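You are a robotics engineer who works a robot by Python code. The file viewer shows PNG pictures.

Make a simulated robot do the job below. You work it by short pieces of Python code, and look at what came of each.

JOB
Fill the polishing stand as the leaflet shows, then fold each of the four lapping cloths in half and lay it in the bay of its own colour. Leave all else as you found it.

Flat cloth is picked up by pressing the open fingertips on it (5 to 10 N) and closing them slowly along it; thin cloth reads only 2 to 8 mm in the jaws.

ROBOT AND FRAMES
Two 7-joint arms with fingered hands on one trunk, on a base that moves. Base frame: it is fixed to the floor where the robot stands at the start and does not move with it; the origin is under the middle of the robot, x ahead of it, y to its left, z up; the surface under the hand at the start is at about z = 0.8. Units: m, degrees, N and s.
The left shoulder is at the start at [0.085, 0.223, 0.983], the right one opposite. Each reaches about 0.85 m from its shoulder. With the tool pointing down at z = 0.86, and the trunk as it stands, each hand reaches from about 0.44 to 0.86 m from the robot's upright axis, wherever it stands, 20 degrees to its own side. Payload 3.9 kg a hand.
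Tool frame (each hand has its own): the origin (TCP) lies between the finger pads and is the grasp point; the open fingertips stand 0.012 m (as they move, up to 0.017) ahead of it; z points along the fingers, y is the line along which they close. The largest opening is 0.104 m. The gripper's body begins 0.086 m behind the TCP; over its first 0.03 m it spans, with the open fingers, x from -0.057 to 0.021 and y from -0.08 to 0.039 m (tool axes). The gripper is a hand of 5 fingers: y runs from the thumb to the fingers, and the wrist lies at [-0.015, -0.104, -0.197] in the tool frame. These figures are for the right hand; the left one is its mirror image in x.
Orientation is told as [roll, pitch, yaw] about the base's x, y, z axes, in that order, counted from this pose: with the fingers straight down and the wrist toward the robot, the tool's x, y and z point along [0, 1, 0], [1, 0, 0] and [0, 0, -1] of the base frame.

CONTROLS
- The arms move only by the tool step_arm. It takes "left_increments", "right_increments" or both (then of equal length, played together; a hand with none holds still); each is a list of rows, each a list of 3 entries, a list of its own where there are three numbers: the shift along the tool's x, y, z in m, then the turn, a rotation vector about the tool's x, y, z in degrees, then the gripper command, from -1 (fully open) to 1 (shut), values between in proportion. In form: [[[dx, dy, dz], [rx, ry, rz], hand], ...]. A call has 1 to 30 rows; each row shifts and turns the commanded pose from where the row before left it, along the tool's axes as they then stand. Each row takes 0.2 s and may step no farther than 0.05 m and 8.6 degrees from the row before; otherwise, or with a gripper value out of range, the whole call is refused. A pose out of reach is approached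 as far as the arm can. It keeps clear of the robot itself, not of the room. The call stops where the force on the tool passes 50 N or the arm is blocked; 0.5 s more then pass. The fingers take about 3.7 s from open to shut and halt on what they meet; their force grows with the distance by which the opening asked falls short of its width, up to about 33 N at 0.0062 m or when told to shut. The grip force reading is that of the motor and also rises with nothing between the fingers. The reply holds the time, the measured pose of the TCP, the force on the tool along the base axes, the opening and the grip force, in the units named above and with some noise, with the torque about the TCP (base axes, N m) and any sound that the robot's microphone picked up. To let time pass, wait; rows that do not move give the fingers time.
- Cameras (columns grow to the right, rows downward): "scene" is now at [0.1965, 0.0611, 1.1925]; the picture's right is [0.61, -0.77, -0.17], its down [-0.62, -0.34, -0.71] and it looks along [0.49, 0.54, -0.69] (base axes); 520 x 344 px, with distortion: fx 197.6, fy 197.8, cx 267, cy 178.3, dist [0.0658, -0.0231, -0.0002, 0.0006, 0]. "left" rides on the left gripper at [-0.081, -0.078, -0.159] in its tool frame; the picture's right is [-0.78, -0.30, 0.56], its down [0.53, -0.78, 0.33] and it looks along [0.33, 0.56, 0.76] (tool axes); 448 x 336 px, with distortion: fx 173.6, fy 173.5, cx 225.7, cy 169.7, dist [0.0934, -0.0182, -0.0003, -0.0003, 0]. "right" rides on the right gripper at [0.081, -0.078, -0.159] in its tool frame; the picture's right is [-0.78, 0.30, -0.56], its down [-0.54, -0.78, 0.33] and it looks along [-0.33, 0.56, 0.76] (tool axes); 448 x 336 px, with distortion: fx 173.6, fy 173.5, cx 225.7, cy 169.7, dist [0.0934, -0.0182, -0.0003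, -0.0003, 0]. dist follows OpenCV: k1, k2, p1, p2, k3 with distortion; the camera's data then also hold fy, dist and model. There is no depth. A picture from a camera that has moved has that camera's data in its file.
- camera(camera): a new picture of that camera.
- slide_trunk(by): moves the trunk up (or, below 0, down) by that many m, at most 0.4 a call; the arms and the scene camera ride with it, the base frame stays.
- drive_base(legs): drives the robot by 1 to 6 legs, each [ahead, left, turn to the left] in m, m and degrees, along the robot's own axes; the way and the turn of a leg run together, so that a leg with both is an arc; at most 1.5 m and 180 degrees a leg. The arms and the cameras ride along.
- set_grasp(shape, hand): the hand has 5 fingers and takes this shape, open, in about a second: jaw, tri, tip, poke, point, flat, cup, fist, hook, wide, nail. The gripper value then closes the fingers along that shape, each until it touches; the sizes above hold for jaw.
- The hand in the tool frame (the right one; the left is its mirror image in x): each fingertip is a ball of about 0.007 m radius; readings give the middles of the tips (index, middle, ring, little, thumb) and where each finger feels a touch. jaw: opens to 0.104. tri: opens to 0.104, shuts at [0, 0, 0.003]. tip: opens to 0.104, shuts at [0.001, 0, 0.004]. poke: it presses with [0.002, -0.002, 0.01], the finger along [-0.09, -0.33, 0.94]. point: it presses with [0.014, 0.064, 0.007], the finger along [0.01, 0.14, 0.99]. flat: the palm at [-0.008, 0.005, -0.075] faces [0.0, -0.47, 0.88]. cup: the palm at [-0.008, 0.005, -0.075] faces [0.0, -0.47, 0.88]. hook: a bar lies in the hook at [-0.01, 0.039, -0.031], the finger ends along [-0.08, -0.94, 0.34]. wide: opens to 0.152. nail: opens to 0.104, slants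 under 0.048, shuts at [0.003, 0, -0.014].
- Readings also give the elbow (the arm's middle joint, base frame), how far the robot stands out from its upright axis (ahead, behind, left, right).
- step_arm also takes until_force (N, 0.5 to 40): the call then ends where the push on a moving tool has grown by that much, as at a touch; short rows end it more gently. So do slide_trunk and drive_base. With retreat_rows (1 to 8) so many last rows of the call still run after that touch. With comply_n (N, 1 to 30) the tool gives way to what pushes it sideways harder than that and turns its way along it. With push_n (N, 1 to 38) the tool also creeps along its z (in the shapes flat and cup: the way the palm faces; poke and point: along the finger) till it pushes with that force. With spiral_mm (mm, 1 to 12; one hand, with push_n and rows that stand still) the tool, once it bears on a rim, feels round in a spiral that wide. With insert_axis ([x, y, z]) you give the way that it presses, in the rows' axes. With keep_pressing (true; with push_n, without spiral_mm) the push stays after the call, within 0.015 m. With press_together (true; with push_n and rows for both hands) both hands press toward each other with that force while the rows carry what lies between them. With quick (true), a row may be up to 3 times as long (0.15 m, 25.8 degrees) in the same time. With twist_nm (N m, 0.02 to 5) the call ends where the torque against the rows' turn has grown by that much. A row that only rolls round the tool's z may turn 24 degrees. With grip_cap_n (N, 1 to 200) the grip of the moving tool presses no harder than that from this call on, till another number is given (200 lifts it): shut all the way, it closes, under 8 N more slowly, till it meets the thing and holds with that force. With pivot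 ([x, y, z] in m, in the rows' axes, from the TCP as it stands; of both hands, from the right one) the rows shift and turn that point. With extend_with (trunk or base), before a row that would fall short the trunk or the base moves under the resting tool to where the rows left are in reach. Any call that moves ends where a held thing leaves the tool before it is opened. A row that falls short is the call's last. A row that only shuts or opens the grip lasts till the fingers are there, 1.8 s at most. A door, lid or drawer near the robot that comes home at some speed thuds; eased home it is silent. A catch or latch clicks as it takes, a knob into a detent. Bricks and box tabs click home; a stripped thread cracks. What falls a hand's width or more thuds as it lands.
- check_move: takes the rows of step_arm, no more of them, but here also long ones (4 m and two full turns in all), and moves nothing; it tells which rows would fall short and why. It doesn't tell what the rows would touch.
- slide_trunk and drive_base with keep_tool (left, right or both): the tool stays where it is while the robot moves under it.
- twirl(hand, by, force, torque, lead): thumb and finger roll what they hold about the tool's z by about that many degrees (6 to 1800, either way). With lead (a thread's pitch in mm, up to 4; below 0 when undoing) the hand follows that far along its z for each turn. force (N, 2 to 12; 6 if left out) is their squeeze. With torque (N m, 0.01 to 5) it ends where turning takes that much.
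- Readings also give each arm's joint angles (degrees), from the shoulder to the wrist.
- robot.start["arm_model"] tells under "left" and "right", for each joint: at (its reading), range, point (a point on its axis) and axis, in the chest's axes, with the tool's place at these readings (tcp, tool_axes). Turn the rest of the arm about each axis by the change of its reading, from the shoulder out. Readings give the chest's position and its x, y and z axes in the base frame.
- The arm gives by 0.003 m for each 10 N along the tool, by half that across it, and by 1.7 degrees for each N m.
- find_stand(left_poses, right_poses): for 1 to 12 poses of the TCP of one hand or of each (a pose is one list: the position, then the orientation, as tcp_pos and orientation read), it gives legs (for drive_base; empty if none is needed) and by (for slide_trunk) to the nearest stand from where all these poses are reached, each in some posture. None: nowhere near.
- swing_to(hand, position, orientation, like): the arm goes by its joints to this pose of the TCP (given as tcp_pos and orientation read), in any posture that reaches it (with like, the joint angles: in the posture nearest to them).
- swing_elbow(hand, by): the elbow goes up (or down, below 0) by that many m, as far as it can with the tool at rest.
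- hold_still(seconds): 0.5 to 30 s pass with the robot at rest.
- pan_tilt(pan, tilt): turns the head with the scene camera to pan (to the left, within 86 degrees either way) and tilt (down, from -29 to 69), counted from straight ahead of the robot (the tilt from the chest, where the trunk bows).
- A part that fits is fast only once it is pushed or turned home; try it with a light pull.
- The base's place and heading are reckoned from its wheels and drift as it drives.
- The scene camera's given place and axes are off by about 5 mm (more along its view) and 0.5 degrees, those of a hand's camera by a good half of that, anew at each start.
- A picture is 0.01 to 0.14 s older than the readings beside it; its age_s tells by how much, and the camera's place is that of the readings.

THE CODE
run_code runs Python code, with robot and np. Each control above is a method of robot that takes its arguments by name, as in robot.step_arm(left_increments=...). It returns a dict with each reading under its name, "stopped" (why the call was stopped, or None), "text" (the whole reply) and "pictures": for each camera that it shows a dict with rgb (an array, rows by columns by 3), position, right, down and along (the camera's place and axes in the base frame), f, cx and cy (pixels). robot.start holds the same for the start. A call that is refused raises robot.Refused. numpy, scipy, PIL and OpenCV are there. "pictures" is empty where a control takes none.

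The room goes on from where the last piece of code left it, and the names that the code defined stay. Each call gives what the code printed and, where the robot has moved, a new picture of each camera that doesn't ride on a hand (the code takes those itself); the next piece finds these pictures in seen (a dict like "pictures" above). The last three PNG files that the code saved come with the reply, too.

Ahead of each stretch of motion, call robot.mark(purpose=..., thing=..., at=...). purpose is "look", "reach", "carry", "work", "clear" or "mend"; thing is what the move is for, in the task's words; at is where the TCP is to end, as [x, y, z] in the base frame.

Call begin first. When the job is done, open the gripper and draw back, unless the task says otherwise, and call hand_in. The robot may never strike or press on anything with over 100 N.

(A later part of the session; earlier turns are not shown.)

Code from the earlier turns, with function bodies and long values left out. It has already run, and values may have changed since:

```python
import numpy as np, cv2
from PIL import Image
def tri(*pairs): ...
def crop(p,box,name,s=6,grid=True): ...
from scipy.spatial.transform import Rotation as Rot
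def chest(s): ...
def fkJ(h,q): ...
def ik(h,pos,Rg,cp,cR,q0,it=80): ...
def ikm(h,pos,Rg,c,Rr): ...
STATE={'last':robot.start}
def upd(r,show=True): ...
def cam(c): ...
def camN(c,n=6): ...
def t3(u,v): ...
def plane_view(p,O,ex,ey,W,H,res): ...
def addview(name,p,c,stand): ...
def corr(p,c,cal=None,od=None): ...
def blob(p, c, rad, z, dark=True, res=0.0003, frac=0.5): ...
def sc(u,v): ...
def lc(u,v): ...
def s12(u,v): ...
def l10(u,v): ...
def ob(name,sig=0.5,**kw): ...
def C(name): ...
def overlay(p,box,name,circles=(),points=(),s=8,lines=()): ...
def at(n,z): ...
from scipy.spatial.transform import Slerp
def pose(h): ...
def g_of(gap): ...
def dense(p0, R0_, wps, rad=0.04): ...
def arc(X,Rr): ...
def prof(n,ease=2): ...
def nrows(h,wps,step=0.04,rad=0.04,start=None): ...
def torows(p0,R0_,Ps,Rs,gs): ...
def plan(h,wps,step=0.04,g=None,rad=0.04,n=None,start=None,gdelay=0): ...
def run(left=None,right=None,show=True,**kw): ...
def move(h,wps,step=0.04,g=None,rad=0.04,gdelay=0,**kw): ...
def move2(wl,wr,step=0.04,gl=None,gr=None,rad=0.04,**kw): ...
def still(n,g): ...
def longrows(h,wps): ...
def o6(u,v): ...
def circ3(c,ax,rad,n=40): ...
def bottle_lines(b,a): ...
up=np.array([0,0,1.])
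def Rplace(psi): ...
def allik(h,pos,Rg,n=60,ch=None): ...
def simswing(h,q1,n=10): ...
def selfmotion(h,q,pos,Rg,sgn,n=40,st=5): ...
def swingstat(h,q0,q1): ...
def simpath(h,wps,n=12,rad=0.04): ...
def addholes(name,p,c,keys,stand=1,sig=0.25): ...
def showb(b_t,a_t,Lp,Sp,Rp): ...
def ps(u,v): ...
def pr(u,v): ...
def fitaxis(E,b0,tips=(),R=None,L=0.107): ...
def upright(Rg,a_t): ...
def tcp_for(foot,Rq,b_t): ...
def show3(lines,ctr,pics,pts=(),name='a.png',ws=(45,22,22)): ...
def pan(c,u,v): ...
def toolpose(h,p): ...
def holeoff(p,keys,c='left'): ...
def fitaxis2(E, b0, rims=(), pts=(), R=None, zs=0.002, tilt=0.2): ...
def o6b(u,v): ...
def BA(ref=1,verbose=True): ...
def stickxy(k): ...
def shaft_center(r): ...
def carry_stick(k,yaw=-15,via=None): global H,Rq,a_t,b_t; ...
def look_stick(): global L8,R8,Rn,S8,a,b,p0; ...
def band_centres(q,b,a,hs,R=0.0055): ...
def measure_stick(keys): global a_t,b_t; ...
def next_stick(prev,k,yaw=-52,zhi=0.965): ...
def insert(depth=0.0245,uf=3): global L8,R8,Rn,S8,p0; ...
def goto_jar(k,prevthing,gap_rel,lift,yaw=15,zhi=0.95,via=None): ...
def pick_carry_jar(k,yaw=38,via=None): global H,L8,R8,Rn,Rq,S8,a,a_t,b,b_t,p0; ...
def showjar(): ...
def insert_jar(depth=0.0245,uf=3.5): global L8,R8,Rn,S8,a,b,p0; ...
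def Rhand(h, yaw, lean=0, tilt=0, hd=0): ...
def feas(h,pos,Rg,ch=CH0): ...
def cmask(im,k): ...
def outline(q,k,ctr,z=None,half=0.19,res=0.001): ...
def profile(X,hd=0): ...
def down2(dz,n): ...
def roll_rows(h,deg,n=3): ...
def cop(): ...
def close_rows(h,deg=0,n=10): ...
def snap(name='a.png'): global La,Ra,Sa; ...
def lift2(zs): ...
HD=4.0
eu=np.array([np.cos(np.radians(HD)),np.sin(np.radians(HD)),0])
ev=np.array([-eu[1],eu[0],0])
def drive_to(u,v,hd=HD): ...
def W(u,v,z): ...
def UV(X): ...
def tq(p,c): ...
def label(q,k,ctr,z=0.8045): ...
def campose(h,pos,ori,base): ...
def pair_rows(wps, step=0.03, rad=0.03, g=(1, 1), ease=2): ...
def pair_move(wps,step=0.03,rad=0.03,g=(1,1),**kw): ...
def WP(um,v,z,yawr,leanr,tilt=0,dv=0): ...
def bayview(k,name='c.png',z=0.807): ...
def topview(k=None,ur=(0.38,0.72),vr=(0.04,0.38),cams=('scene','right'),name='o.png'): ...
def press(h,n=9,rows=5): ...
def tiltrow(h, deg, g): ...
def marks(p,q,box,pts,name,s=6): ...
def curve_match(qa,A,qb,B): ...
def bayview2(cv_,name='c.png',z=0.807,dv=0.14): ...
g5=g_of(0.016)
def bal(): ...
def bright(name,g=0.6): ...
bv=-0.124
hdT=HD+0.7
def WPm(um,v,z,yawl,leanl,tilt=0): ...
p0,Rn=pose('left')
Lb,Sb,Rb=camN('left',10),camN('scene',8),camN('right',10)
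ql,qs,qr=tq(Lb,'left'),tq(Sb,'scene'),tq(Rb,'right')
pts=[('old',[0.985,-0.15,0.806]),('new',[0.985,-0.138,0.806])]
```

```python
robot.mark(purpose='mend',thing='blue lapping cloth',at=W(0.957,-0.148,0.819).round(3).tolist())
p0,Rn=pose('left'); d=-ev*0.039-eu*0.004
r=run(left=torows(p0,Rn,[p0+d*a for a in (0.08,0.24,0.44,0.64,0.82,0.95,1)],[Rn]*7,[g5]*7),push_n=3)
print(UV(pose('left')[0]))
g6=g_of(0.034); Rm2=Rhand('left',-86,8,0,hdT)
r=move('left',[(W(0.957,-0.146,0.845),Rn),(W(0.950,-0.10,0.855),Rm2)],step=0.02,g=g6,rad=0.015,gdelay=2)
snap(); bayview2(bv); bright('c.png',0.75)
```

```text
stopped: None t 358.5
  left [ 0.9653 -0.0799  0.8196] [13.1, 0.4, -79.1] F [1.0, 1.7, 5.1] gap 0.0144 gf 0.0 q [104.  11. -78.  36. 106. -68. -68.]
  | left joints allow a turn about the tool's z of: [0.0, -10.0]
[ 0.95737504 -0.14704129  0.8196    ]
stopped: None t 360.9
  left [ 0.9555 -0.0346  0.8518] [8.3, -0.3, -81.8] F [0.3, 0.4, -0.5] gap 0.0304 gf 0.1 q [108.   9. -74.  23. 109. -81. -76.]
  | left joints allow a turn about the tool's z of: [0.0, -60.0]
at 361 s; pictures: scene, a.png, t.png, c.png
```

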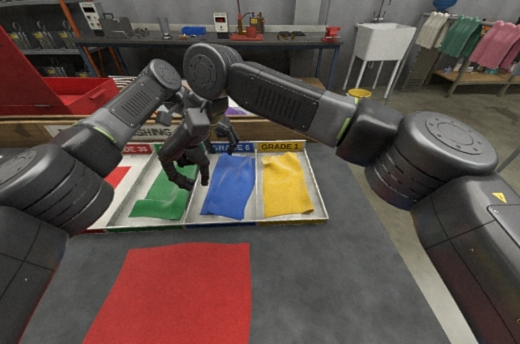

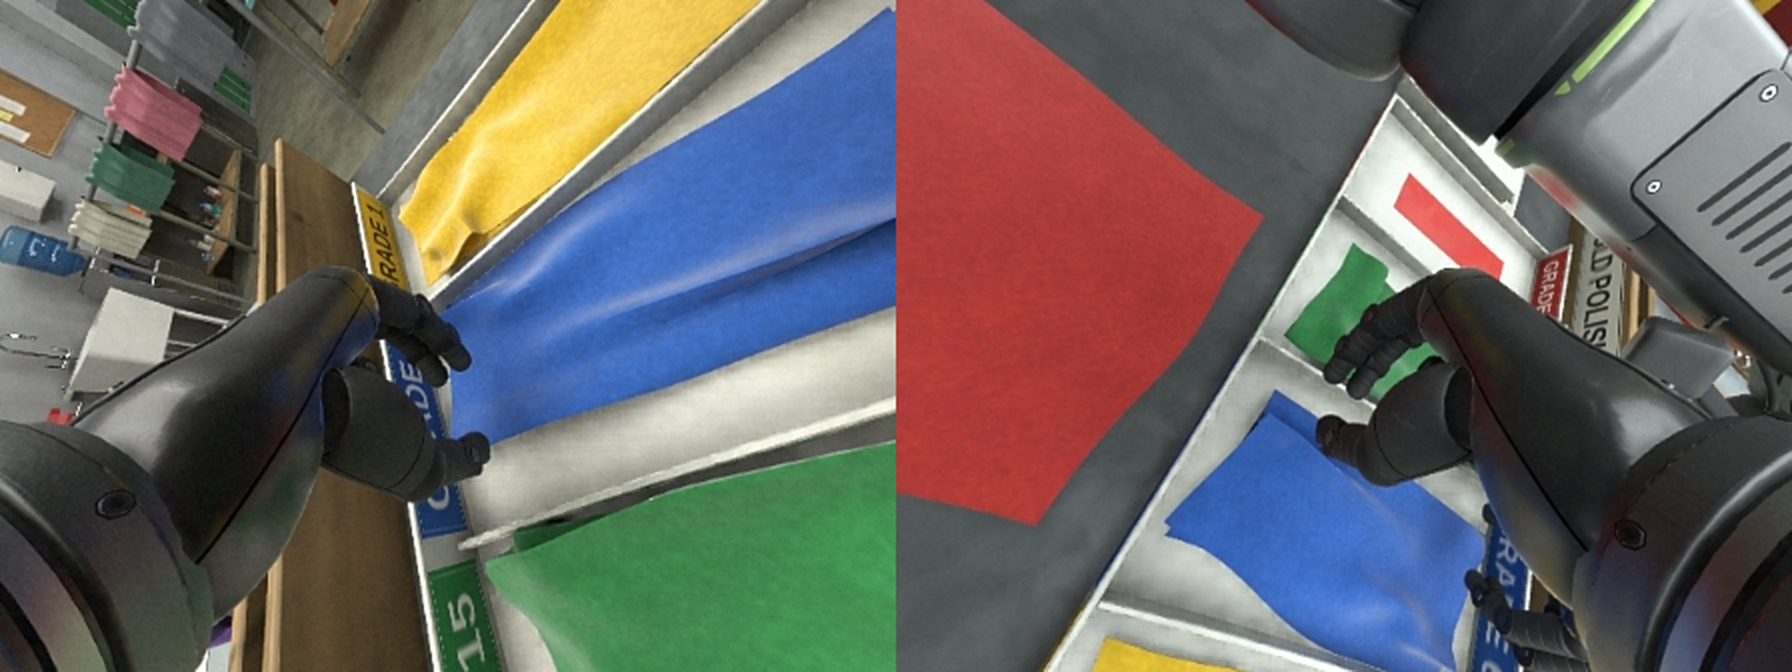

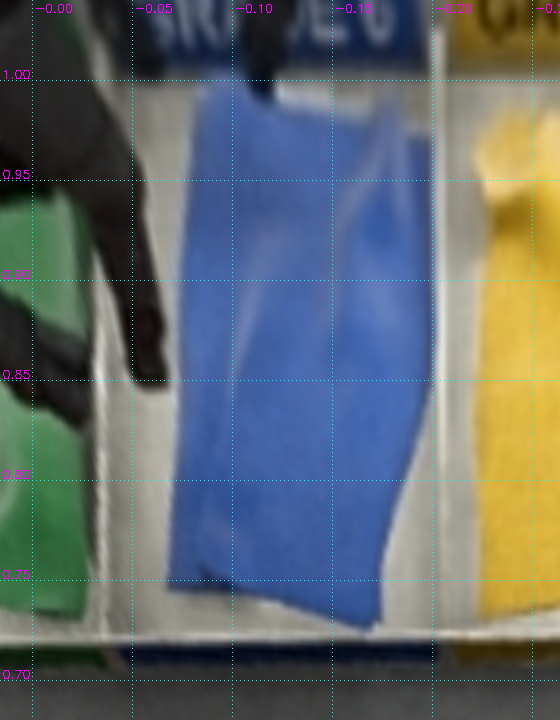

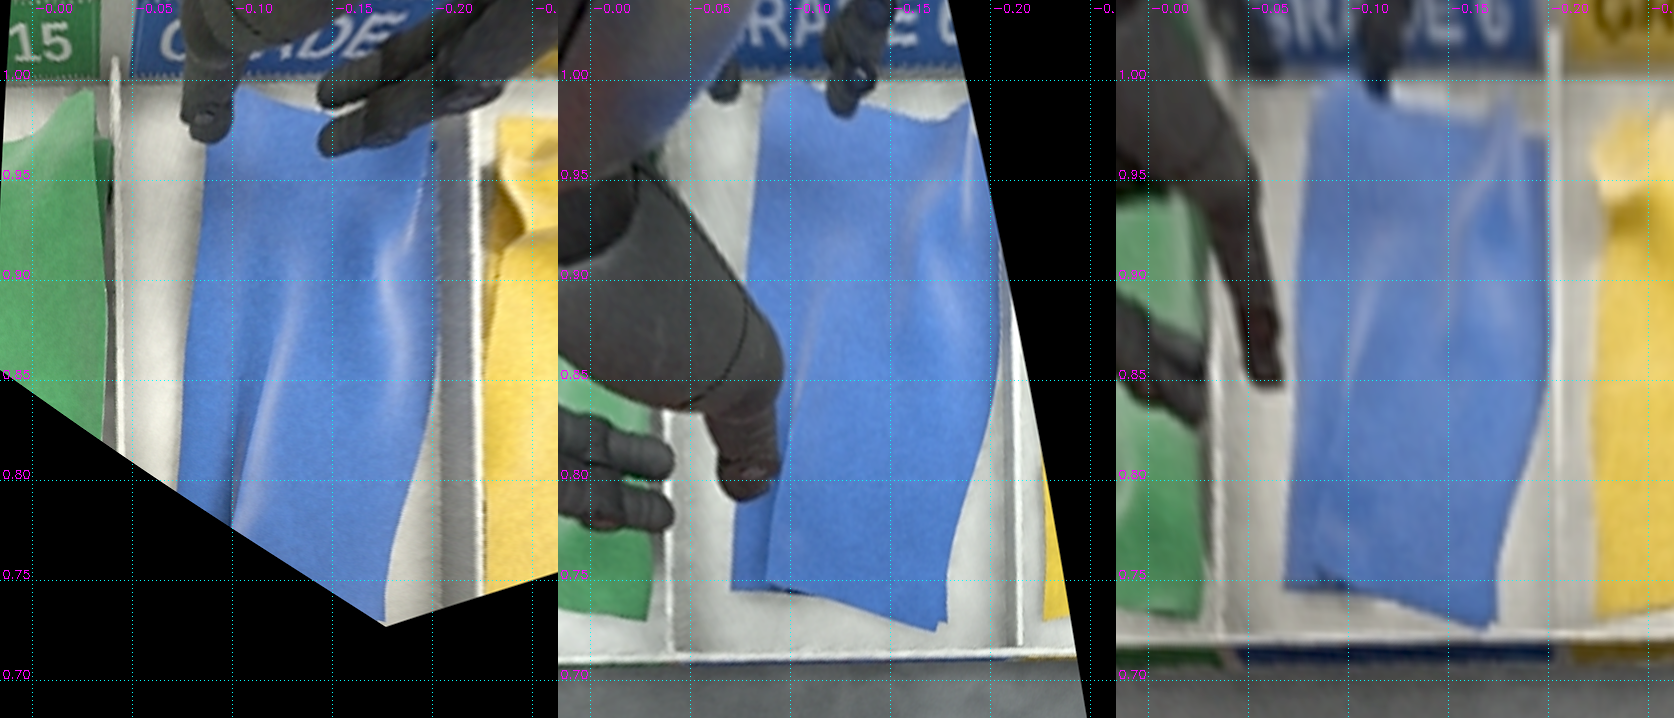

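```python
Rm3=Rhand('left',-87,7,-3,hdT); p0,Rn=pose('left')
r=run(left=torows(p0,Rn,[W(0.953,-0.098,0.842),W(0.955,-0.0965,0.829),W(0.955,-0.0965,0.8225),W(0.955,-0.0965,0.8205)],[Rm3]*4,[g6]*4))
Lb,Rb=camN('left',4),camN('right',4); crop(Lb,(195,140,305,260),'c1.png',s=8); crop(Rb,(240,230,320,310),'c2.png',s=11); bright('c1.png'); bright('c2.png')
```

```text
stopped: None t 362.6
  left [ 0.9579 -0.0295  0.8202] [6.7, -3.3, -82.2] F [0.4, 0.4, -0.5] gap 0.0304 gf 0.0 q [106.   4. -70.   8. 110. -83. -86.]
  | left joints allow a turn about the tool's z of: [0.0, 0.0]
at 363 s; pictures: scene, c1.png, c2.png
```

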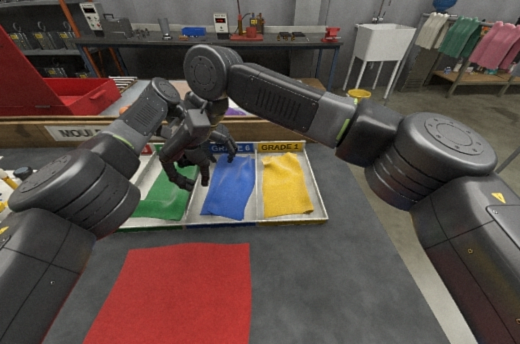

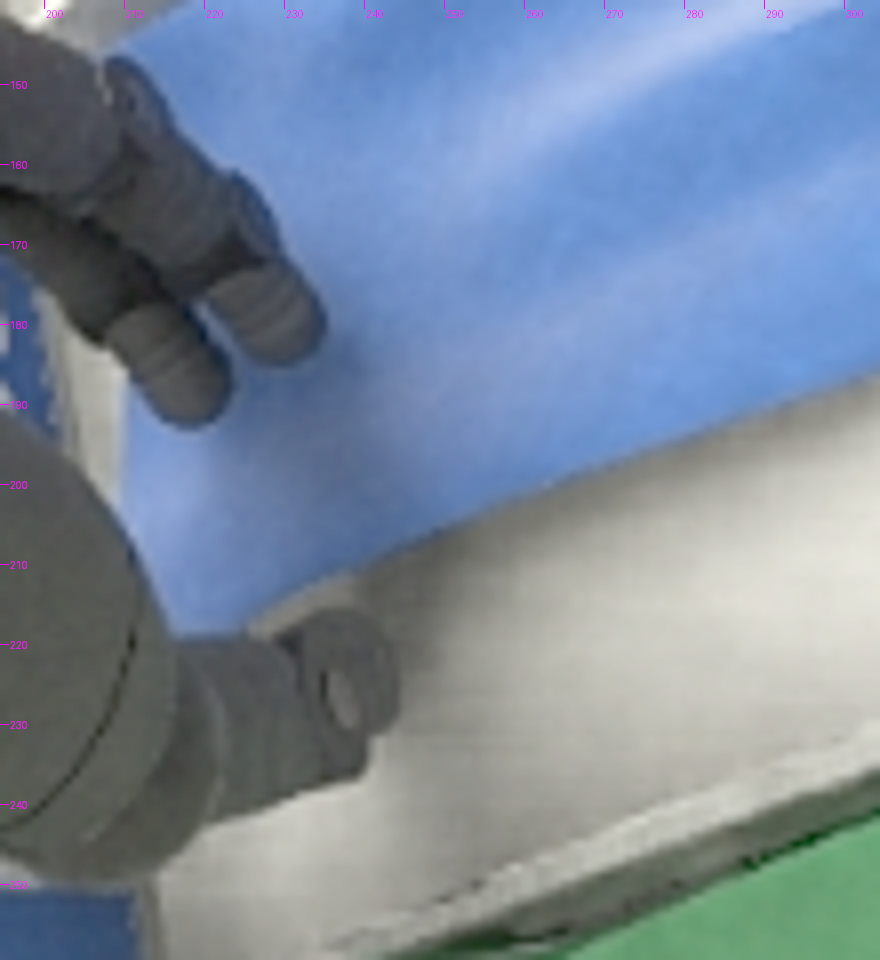

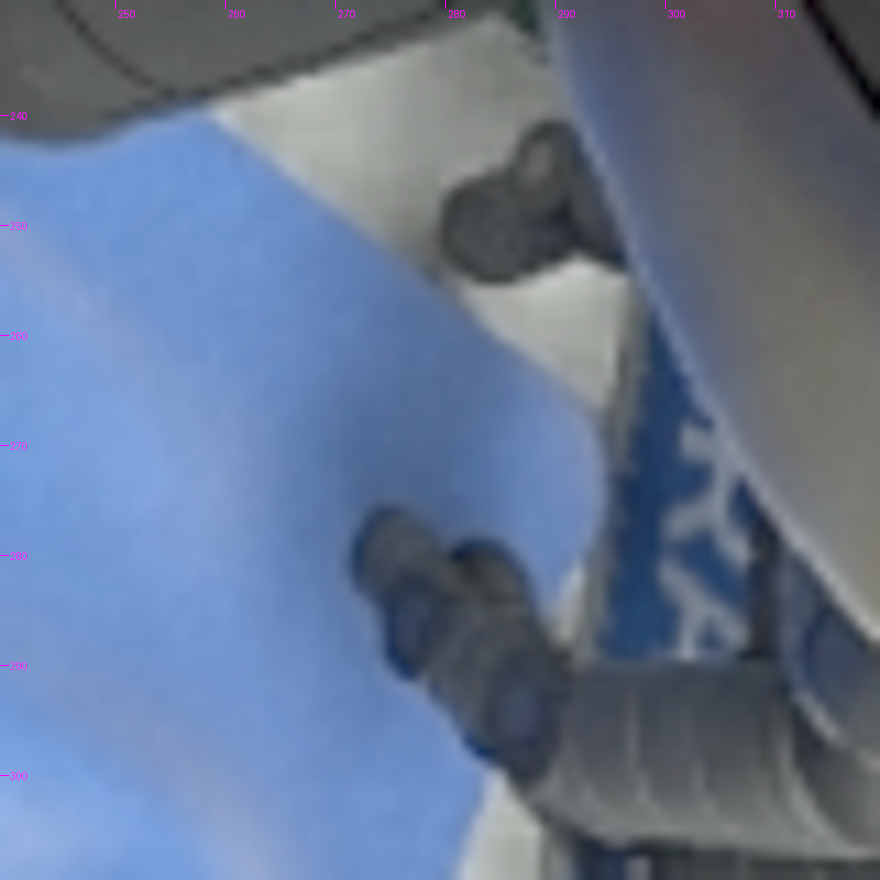

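```python
p0,Rn=pose('left'); Rm4=Rhand('left',-86,11,-3,hdT)
r=run(left=torows(p0,Rn,[p0+ev*0.001,p0+ev*0.003,p0+ev*0.005],[Rn]*3,[1.0]*3)+still(2,1.0),grip_cap_n=12); print(r['left_fingertips'])
p0,Rn=pose('left')
r=run(left=torows(p0,Rn,[p0+up*0.004+ev*0.002,p0+up*0.010+ev*0.006],[Rm4]*2,[1.0]*2)); print(UV(pose('left')[0]))
snap(); bayview2(bv); bright('c.png',0.75)
```

```text
stopped: None t 364.3
  left [ 0.9571 -0.0251  0.8202] [6.7, -3.3, -82.2] F [0.3, 0.2, 0.3] gap 0.0 gf 11.2 q [106.   6. -70.  11. 110. -83. -85.]
  | left joints allow a turn about the tool's z of: [0.0, 0.0]
[[-0.0101, 0.0038, 0.0048], [0.0081, 0.0048, 0.0048], [0.0252, -0.0069, -0.0549], [0.0362, -0.0081, -0.062], [0.0014, -0.0092, 0.0036]]
stopped: None t 366.3
  left [ 0.9563 -0.0192  0.831 ] [10.9, -3.7, -81.5] F [0.9, 0.3, -0.7] gap 0.0 gf 12.5 q [103.  16. -70.  33. 108. -76. -76.]
  | left joints allow a turn about the tool's z of: [0.0, -50.0]
[ 0.95263118 -0.08586135  0.831     ]
at 366 s; pictures: scene, a.png, t.png, c.png
```

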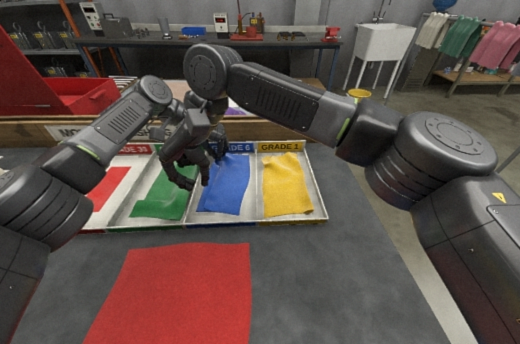

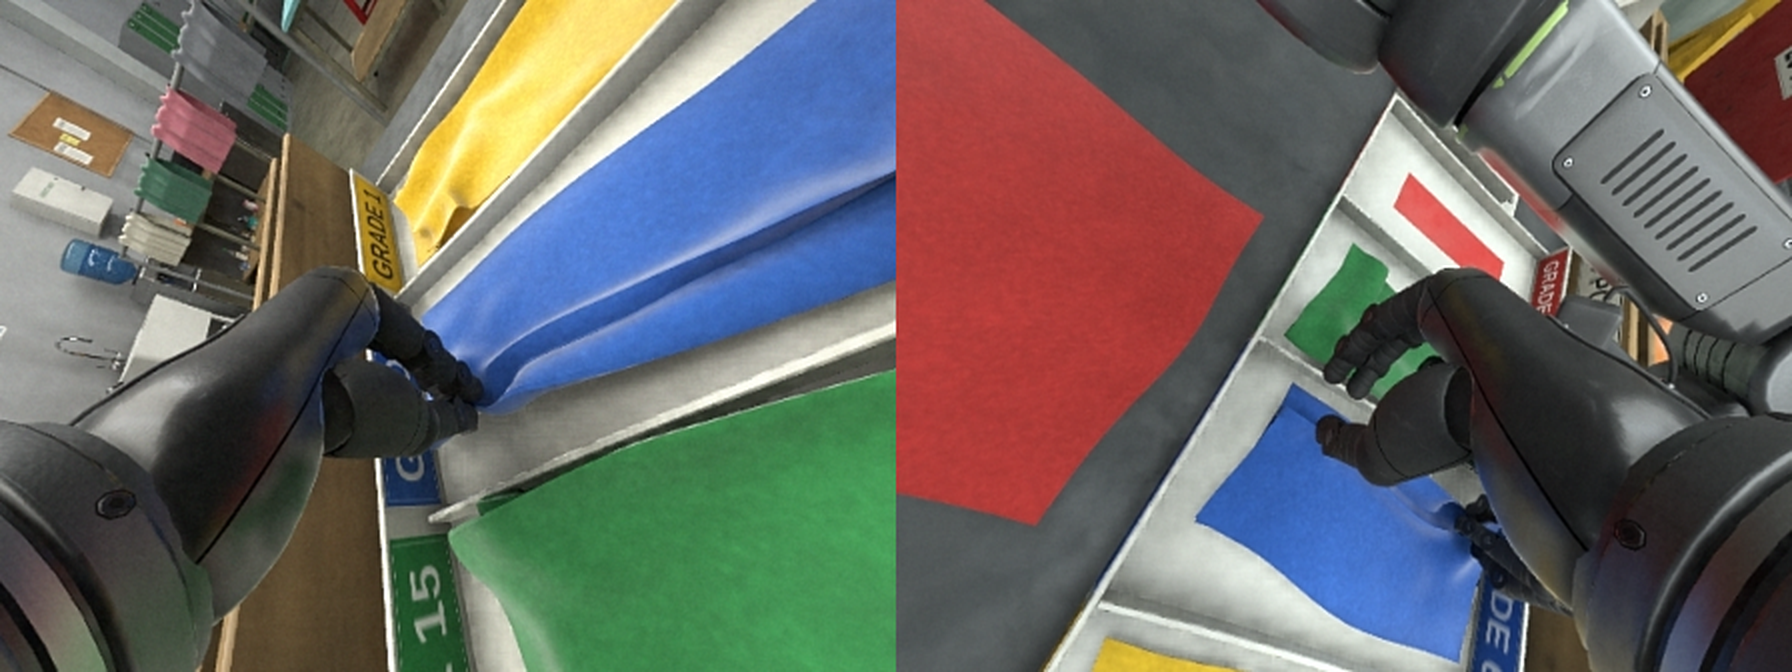

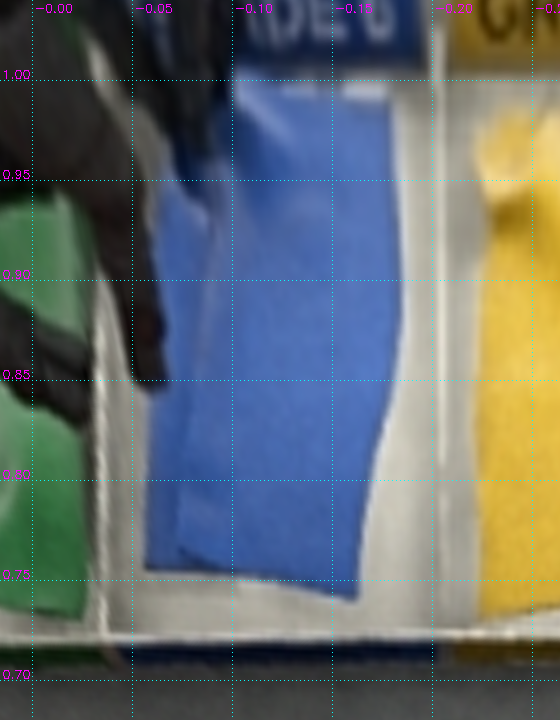

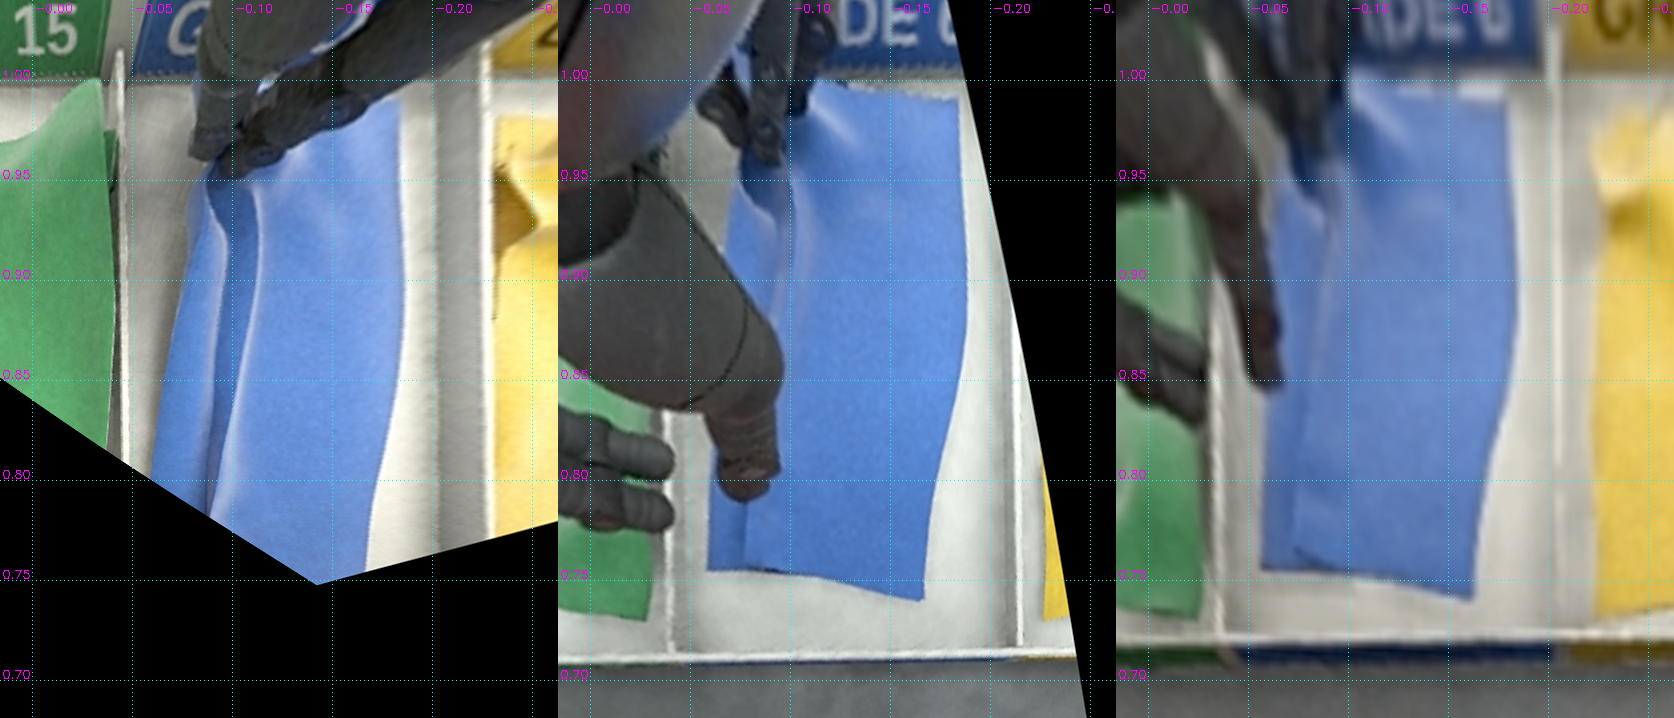

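```python
Lb,Sb,Rb=camN('left',10),camN('scene',10),camN('right',10); ql,qs,qr=tq(Lb,'left'),tq(Sb,'scene'),tq(Rb,'right')
pts=[('%.3f'%v,[0.995,v,0.806]) for v in (-0.12,-0.14,-0.16,-0.18)]
marks(Lb,ql,(185,130,305,240),pts,'c1.png',8); marks(Rb,qr,(250,235,315,336),pts,'c2.png',11); marks(Sb,qs,(200,140,265,180),pts,'c3.png',16)
for n_ in ('c1.png','c2.png','c3.png'): bright(n_,0.7)
```

```text
at 366 s; pictures: c1.png, c2.png, c3.png
```

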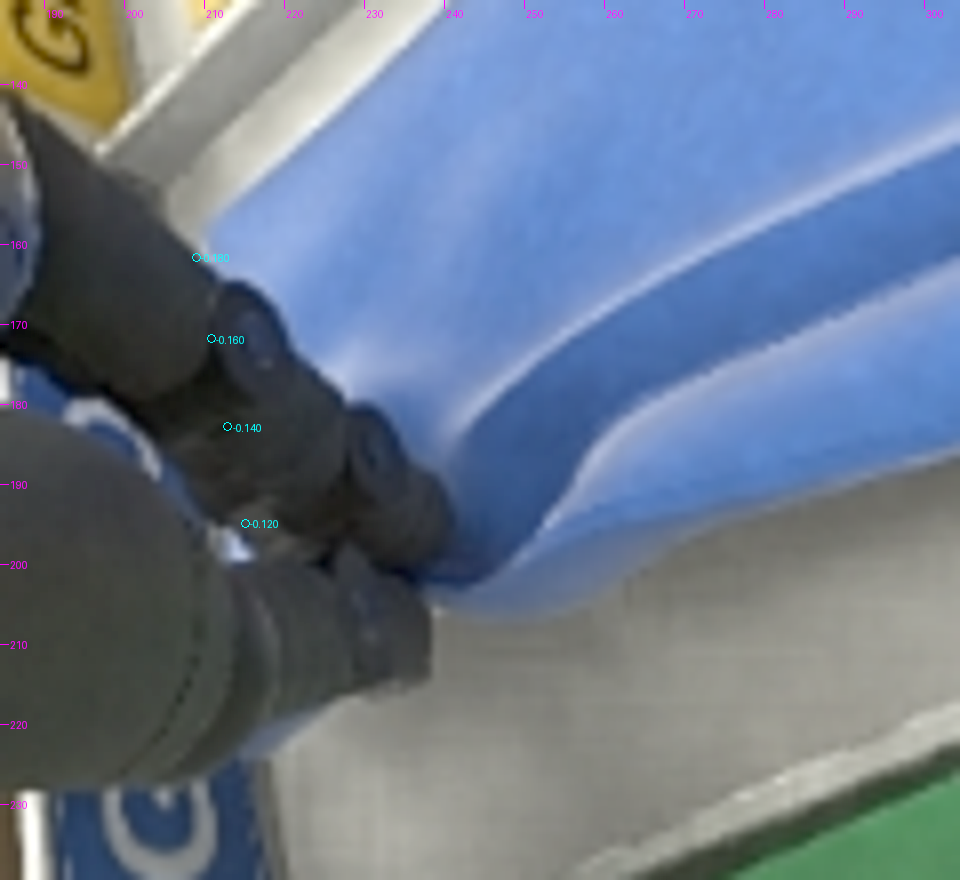

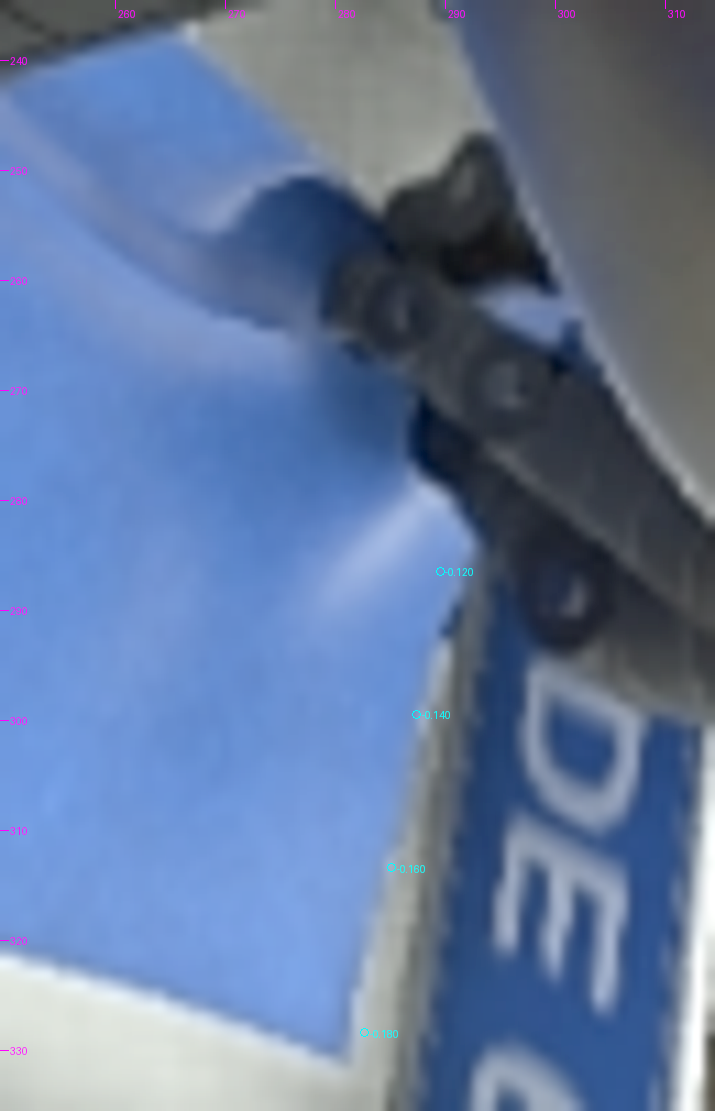

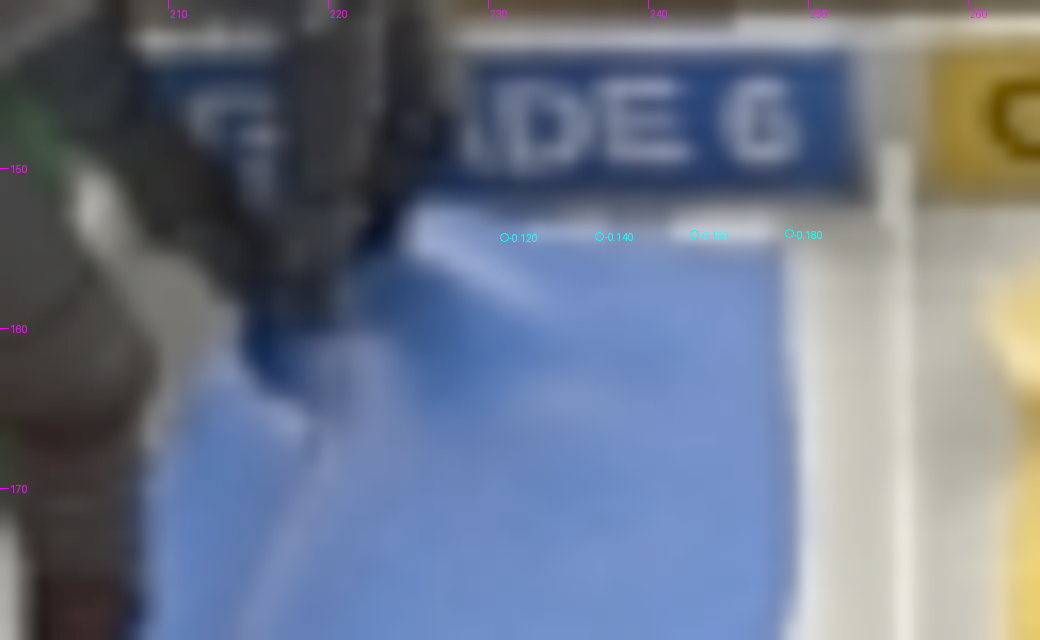

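```python
p0,Rn=pose('left'); Rm5=Rhand('left',-85,11,-14,hdT); u0,v0,_=UV(p0)
Rs=Slerp([0,1],Rot.from_matrix([Rn,Rm5]))([0.4,0.8,1]).as_matrix()
r=run(left=torows(p0,Rn,[W(u0-0.002,v0+0.002,0.8275),W(u0-0.005,v0+0.005,0.8245),W(u0-0.006,v0+0.007,0.8235)],Rs,[1.0]*3))
robot.mark(purpose='clear',thing='blue lapping cloth',at=W(0.935,-0.066,0.90).round(3).tolist())
p0,Rn=pose('left'); R2=Rhand('left',-85,8,-8,hdT)
Rs=Slerp([0,1],Rot.from_matrix([Rn,R2]))([0,0,0.15,0.45,0.8,1]).as_matrix(); g7=g_of(0.013)
r=run(left=still(1,g7)+torows(p0,Rn,[p0+ev*a+up*b-eu*c_ for a,b,c_ in ((0.002,0.005,0),(0.007,0.013,0),(0.012,0.026,0),(0.014,0.046,0.002),(0.013,0.066,0.006),(0.012,0.077,0.01))],Rs,[g7]*6))
snap(); bayview2(bv); bright('c.png',0.75)
```

```text
stopped: None t 367.7
  left [ 0.9492 -0.0127  0.8239] [9.6, -15.3, -80.1] F [1.7, 0.3, -0.4] gap 0.0 gf 12.1 q [ 97.  22. -63.  38. 114. -74. -77.]
  | left joints allow a turn about the tool's z of: [10.0, -70.0]
stopped: None t 370.3
  left [ 0.9388 -0.0015  0.901 ] [7.4, -8.5, -80.0] F [1.0, 0.2, -0.6] gap 0.0139 gf 0.0 q [107.  19. -64.  33. 109. -84. -71.]
  | left joints allow a turn about the tool's z of: [0.0, -100.0]
at 370 s; pictures: scene, a.png, t.png, c.png
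```

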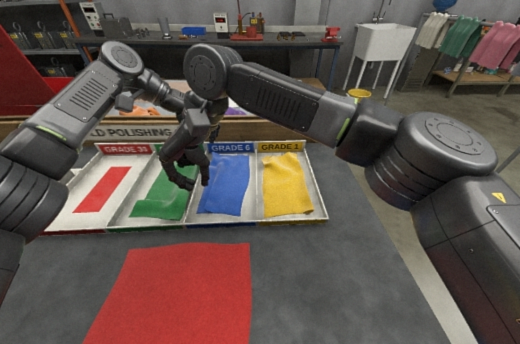

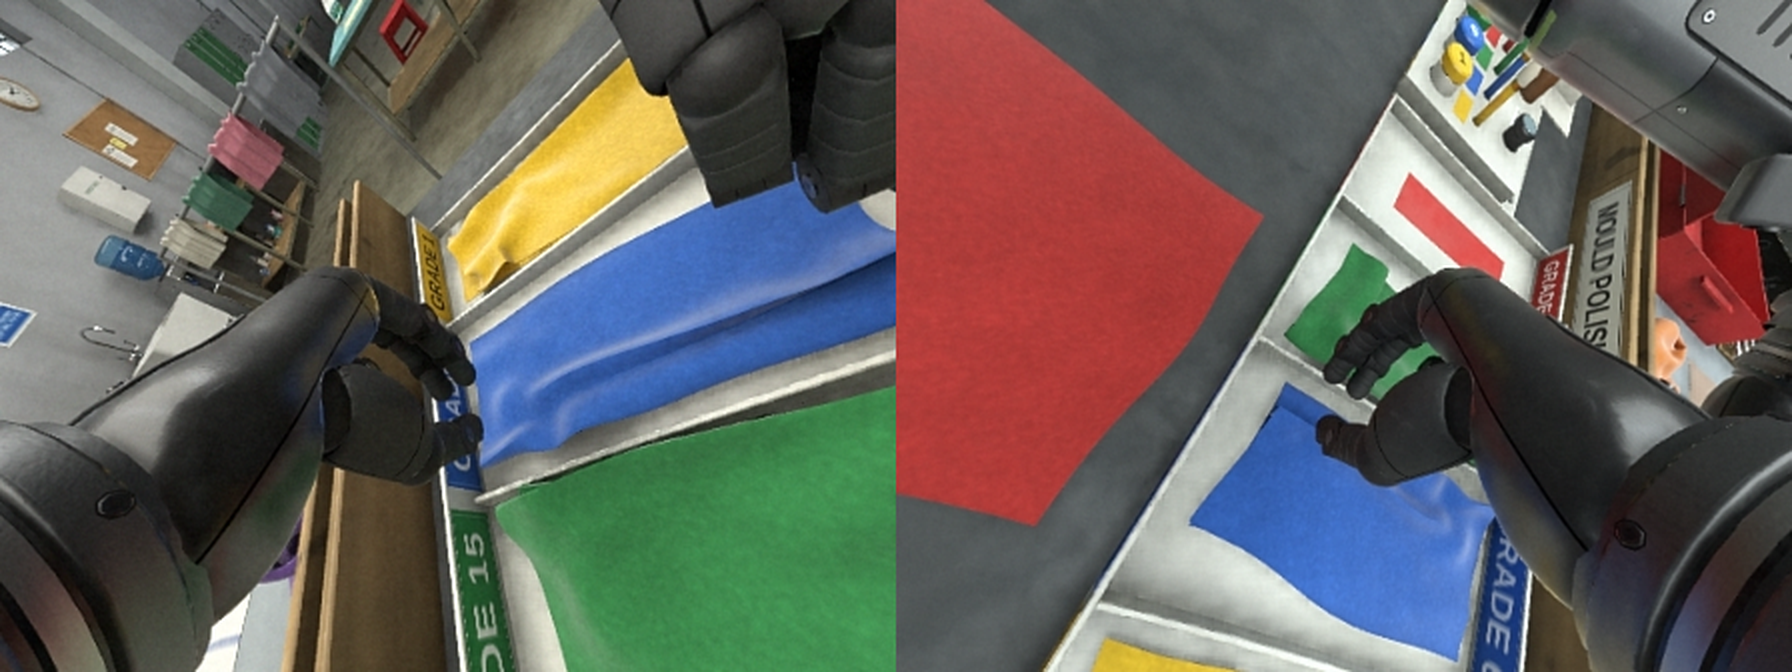

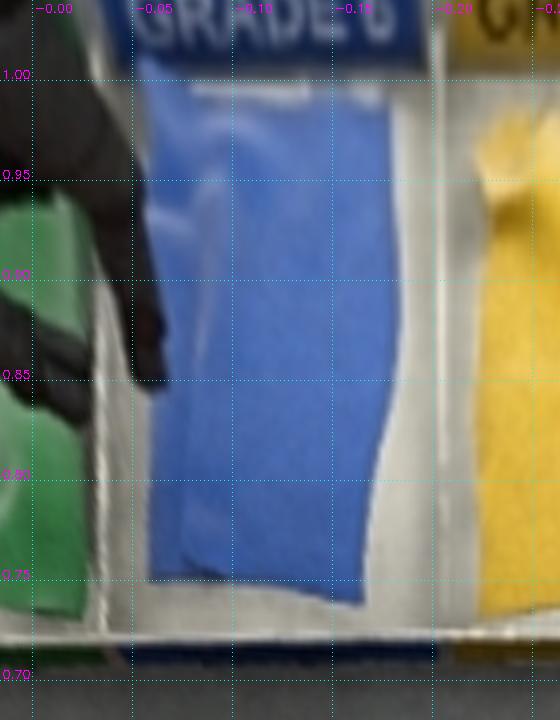

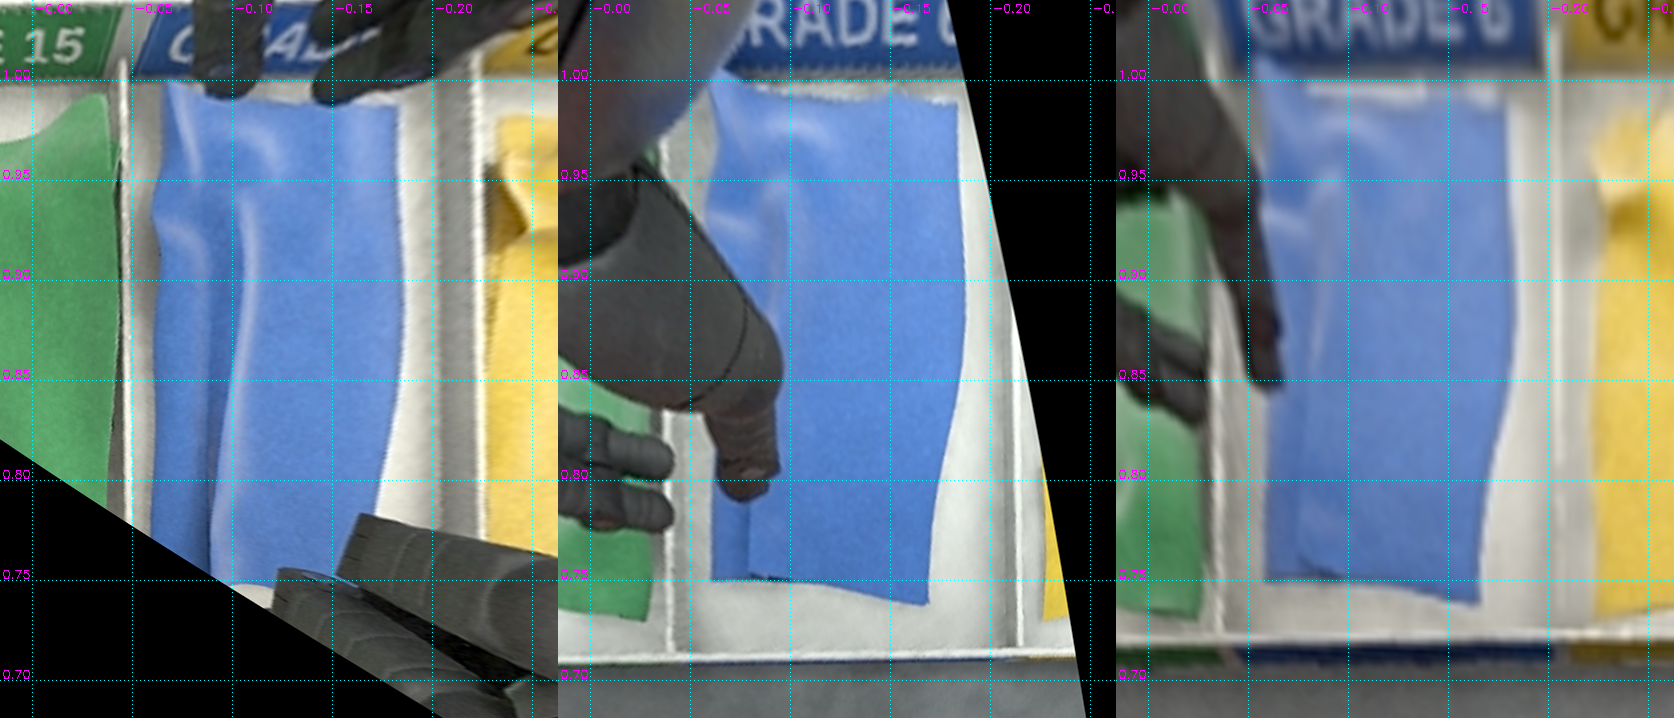

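```python
Lb,Sb,Rb=camN('left',10),camN('scene',10),camN('right',10); ql,qs,qr=tq(Lb,'left'),tq(Sb,'scene'),tq(Rb,'right')
pts=[]
marks(Lb,ql,(220,150,320,250),pts,'c1.png',10); marks(Rb,qr,(245,230,320,336),pts,'c2.png',10); marks(Sb,qs,(200,140,265,180),pts,'c3.png',16)
for n_ in ('c1.png','c2.png','c3.png'):
    a=np.array(Image.open(n_)).astype(float); a=np.clip((a-np.array([20,50,110]))*np.array([2.2,2.0,1.8]),0,255); Image.fromarray(a.astype(np.uint8)).save(n_)
```

```text
at 370 s; pictures: c1.png, c2.png, c3.png
```

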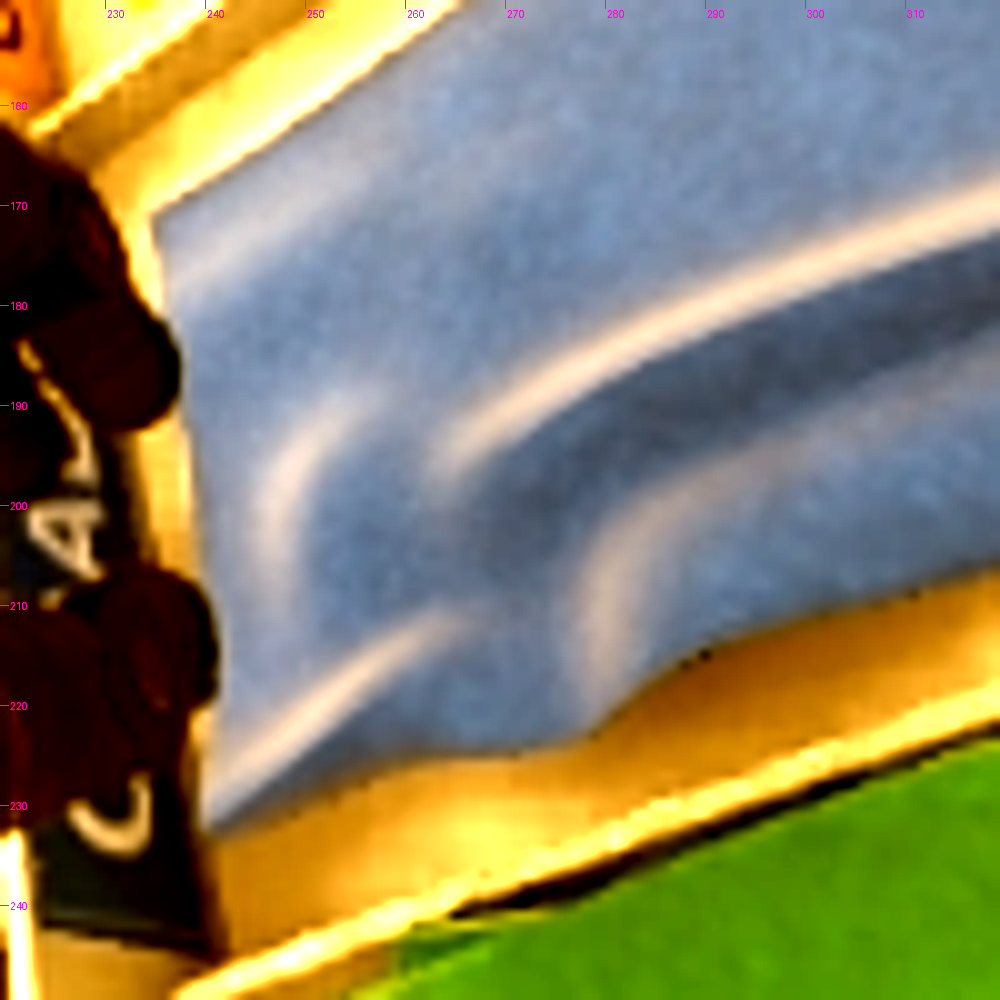

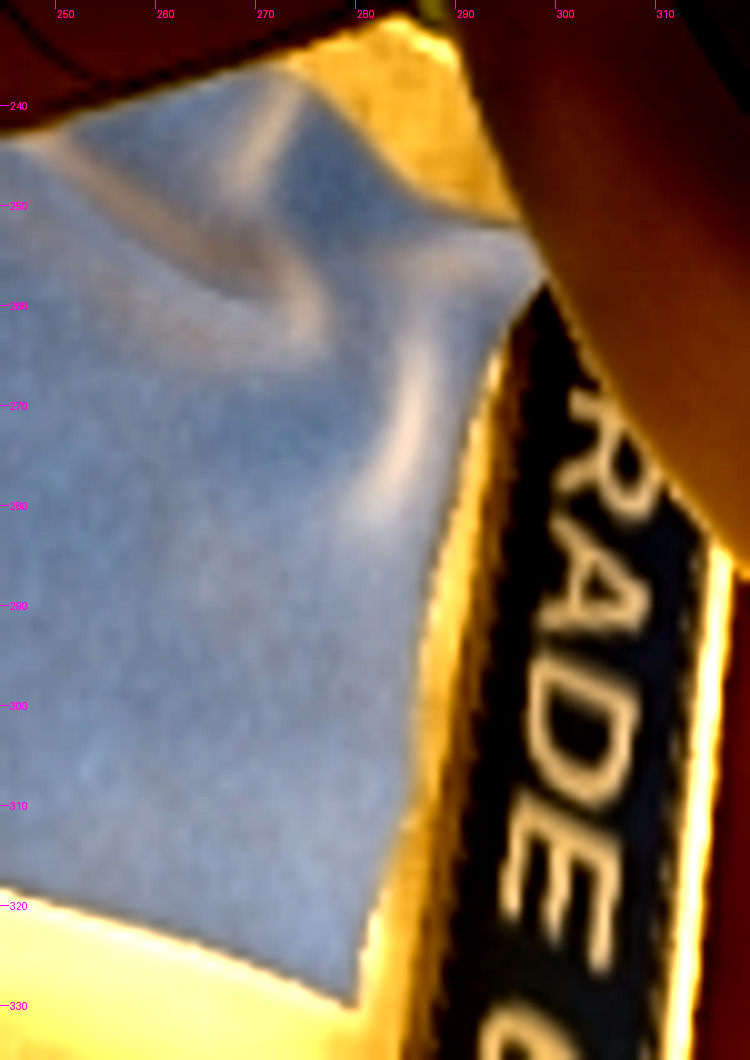

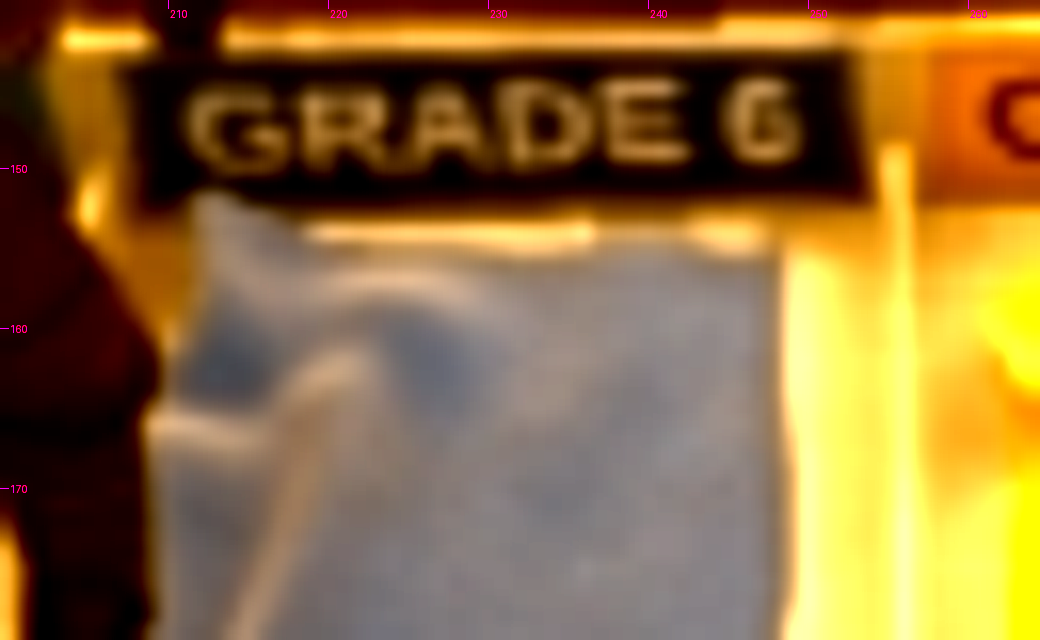

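```python
print('blue far tip',tri((ql,(240,233)),(qs,(212,151.5))))
ch0=chest(STATE['last']); x0,y0,h0=STATE['last']['robot x, y, heading']
def ch_at(u,v,hd=HD):
    Rz=Rot.from_euler('z',hd-h0,degrees=True).as_matrix(); T=eu*u+ev*v
    return (Rz@(ch0[0]-np.array([x0,y0,0]))+T, Rz@ch0[1])
print(ch0)
SEP=0.17; bvg=0.041
test=[('pinch',W(0.962,-0.018,0.832),Rhand('left',-84,12,5,hdT),'left'),('lift',W(0.93,0.04,0.90),Rhand('left',-84,10,0,hdT),'left'),
      ('nearpinch',W(0.78,0.0,0.825),Rhand('right',90,10,0,hdT),'right')]
for nm,w in (('start',WPm(0.86,bvg+0.15,0.93,84,10,0)),('mid',WPm(0.86,bvg+0.06,0.86,84,10,0)),('end',WPm(0.86,bvg-0.036,0.824,84,10,-12))):
    test+=[(nm,w[0],w[1],'left'),(nm,w[2],w[3],'right')]
for vb in (-0.12,-0.08,-0.04):
    print(vb)
    for nm,p,R_,h in test:
        q,e=feas(h,p,R_,ch=ch_at(0.233,vb)); print('  ',nm,h,np.round(q).astype(int),round(e,4))
```

```text
blue far tip (array([ 0.98723733, -0.06071064,  0.82323496]), [0.0002, 0.0002])
(array([ 0.2852, -0.194 ,  0.9955]), array([[ 0.9618, -0.0807,  0.2614],
       [ 0.0775,  0.9967,  0.0223],
       [-0.2624, -0.0012,  0.965 ]]))
-0.12
   pinch left [107  16 -83  40 110 -71 -67] 0.0001
   lift left [112  27 -81  49 116 -77 -64] 0.0001
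   nearpinch right [108  11 -87  82  97 -56 -24] 0.0002
   start left [118  21 -89   7 125 -96 -94] 0.005
   start right [115 -20 -73  36 100 -64 -27] 0.0681
   mid left [109  29 -81  40 118 -79 -76] 0.0
   mid right [110 -11 -83  52 108 -65 -31] 0.0001
   end left [109  18 -87  46 106 -73 -62] 0.0
   end right [101  14 -82  78 110 -53 -34] 0.0
-0.08
   pinch left [108  11 -83  38 109 -69 -64] 0.0002
   lift left [112  24 -81  50 114 -75 -61] 0.0001
   nearpinch right [108  17 -87  87  98 -56 -26] 0.0001
   start left [117  24 -81  20 118 -92 -85] 0.0002
   start right [122 -20 -90  38 124 -65 -35] 0.0117
   mid left [109  27 -81  44 116 -76 -71] 0.0003
   mid right [110  -3 -83  62 108 -65 -29] 0.0002
   end left [109  14 -87  43 105 -72 -60] 0.0001
   end right [101  20 -82  83 111 -54 -36] 0.0001
-0.04
   pinch left [108   5 -83  33 108 -69 -63] 0.0001
   lift left [112  20 -81  50 113 -73 -57] 0.0002
   nearpinch right [107  24 -87  91 100 -57 -29] 0.0
   start left [116  25 -80  30 118 -88 -77] 0.0001
   start right [117 -16 -79  42 112 -72 -32] 0.0002
   mid left [108  24 -81  45 115 -74 -67] 0.0003
   mid right [110   4 -84  69 109 -65 -28] 0.0
   end left [109   8 -87  40 105 -72 -58] 0.0001
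   end right [100  26 -81  86 114 -55 -39] 0.0
at 370 s; pictures: none, as the robot has not moved
```

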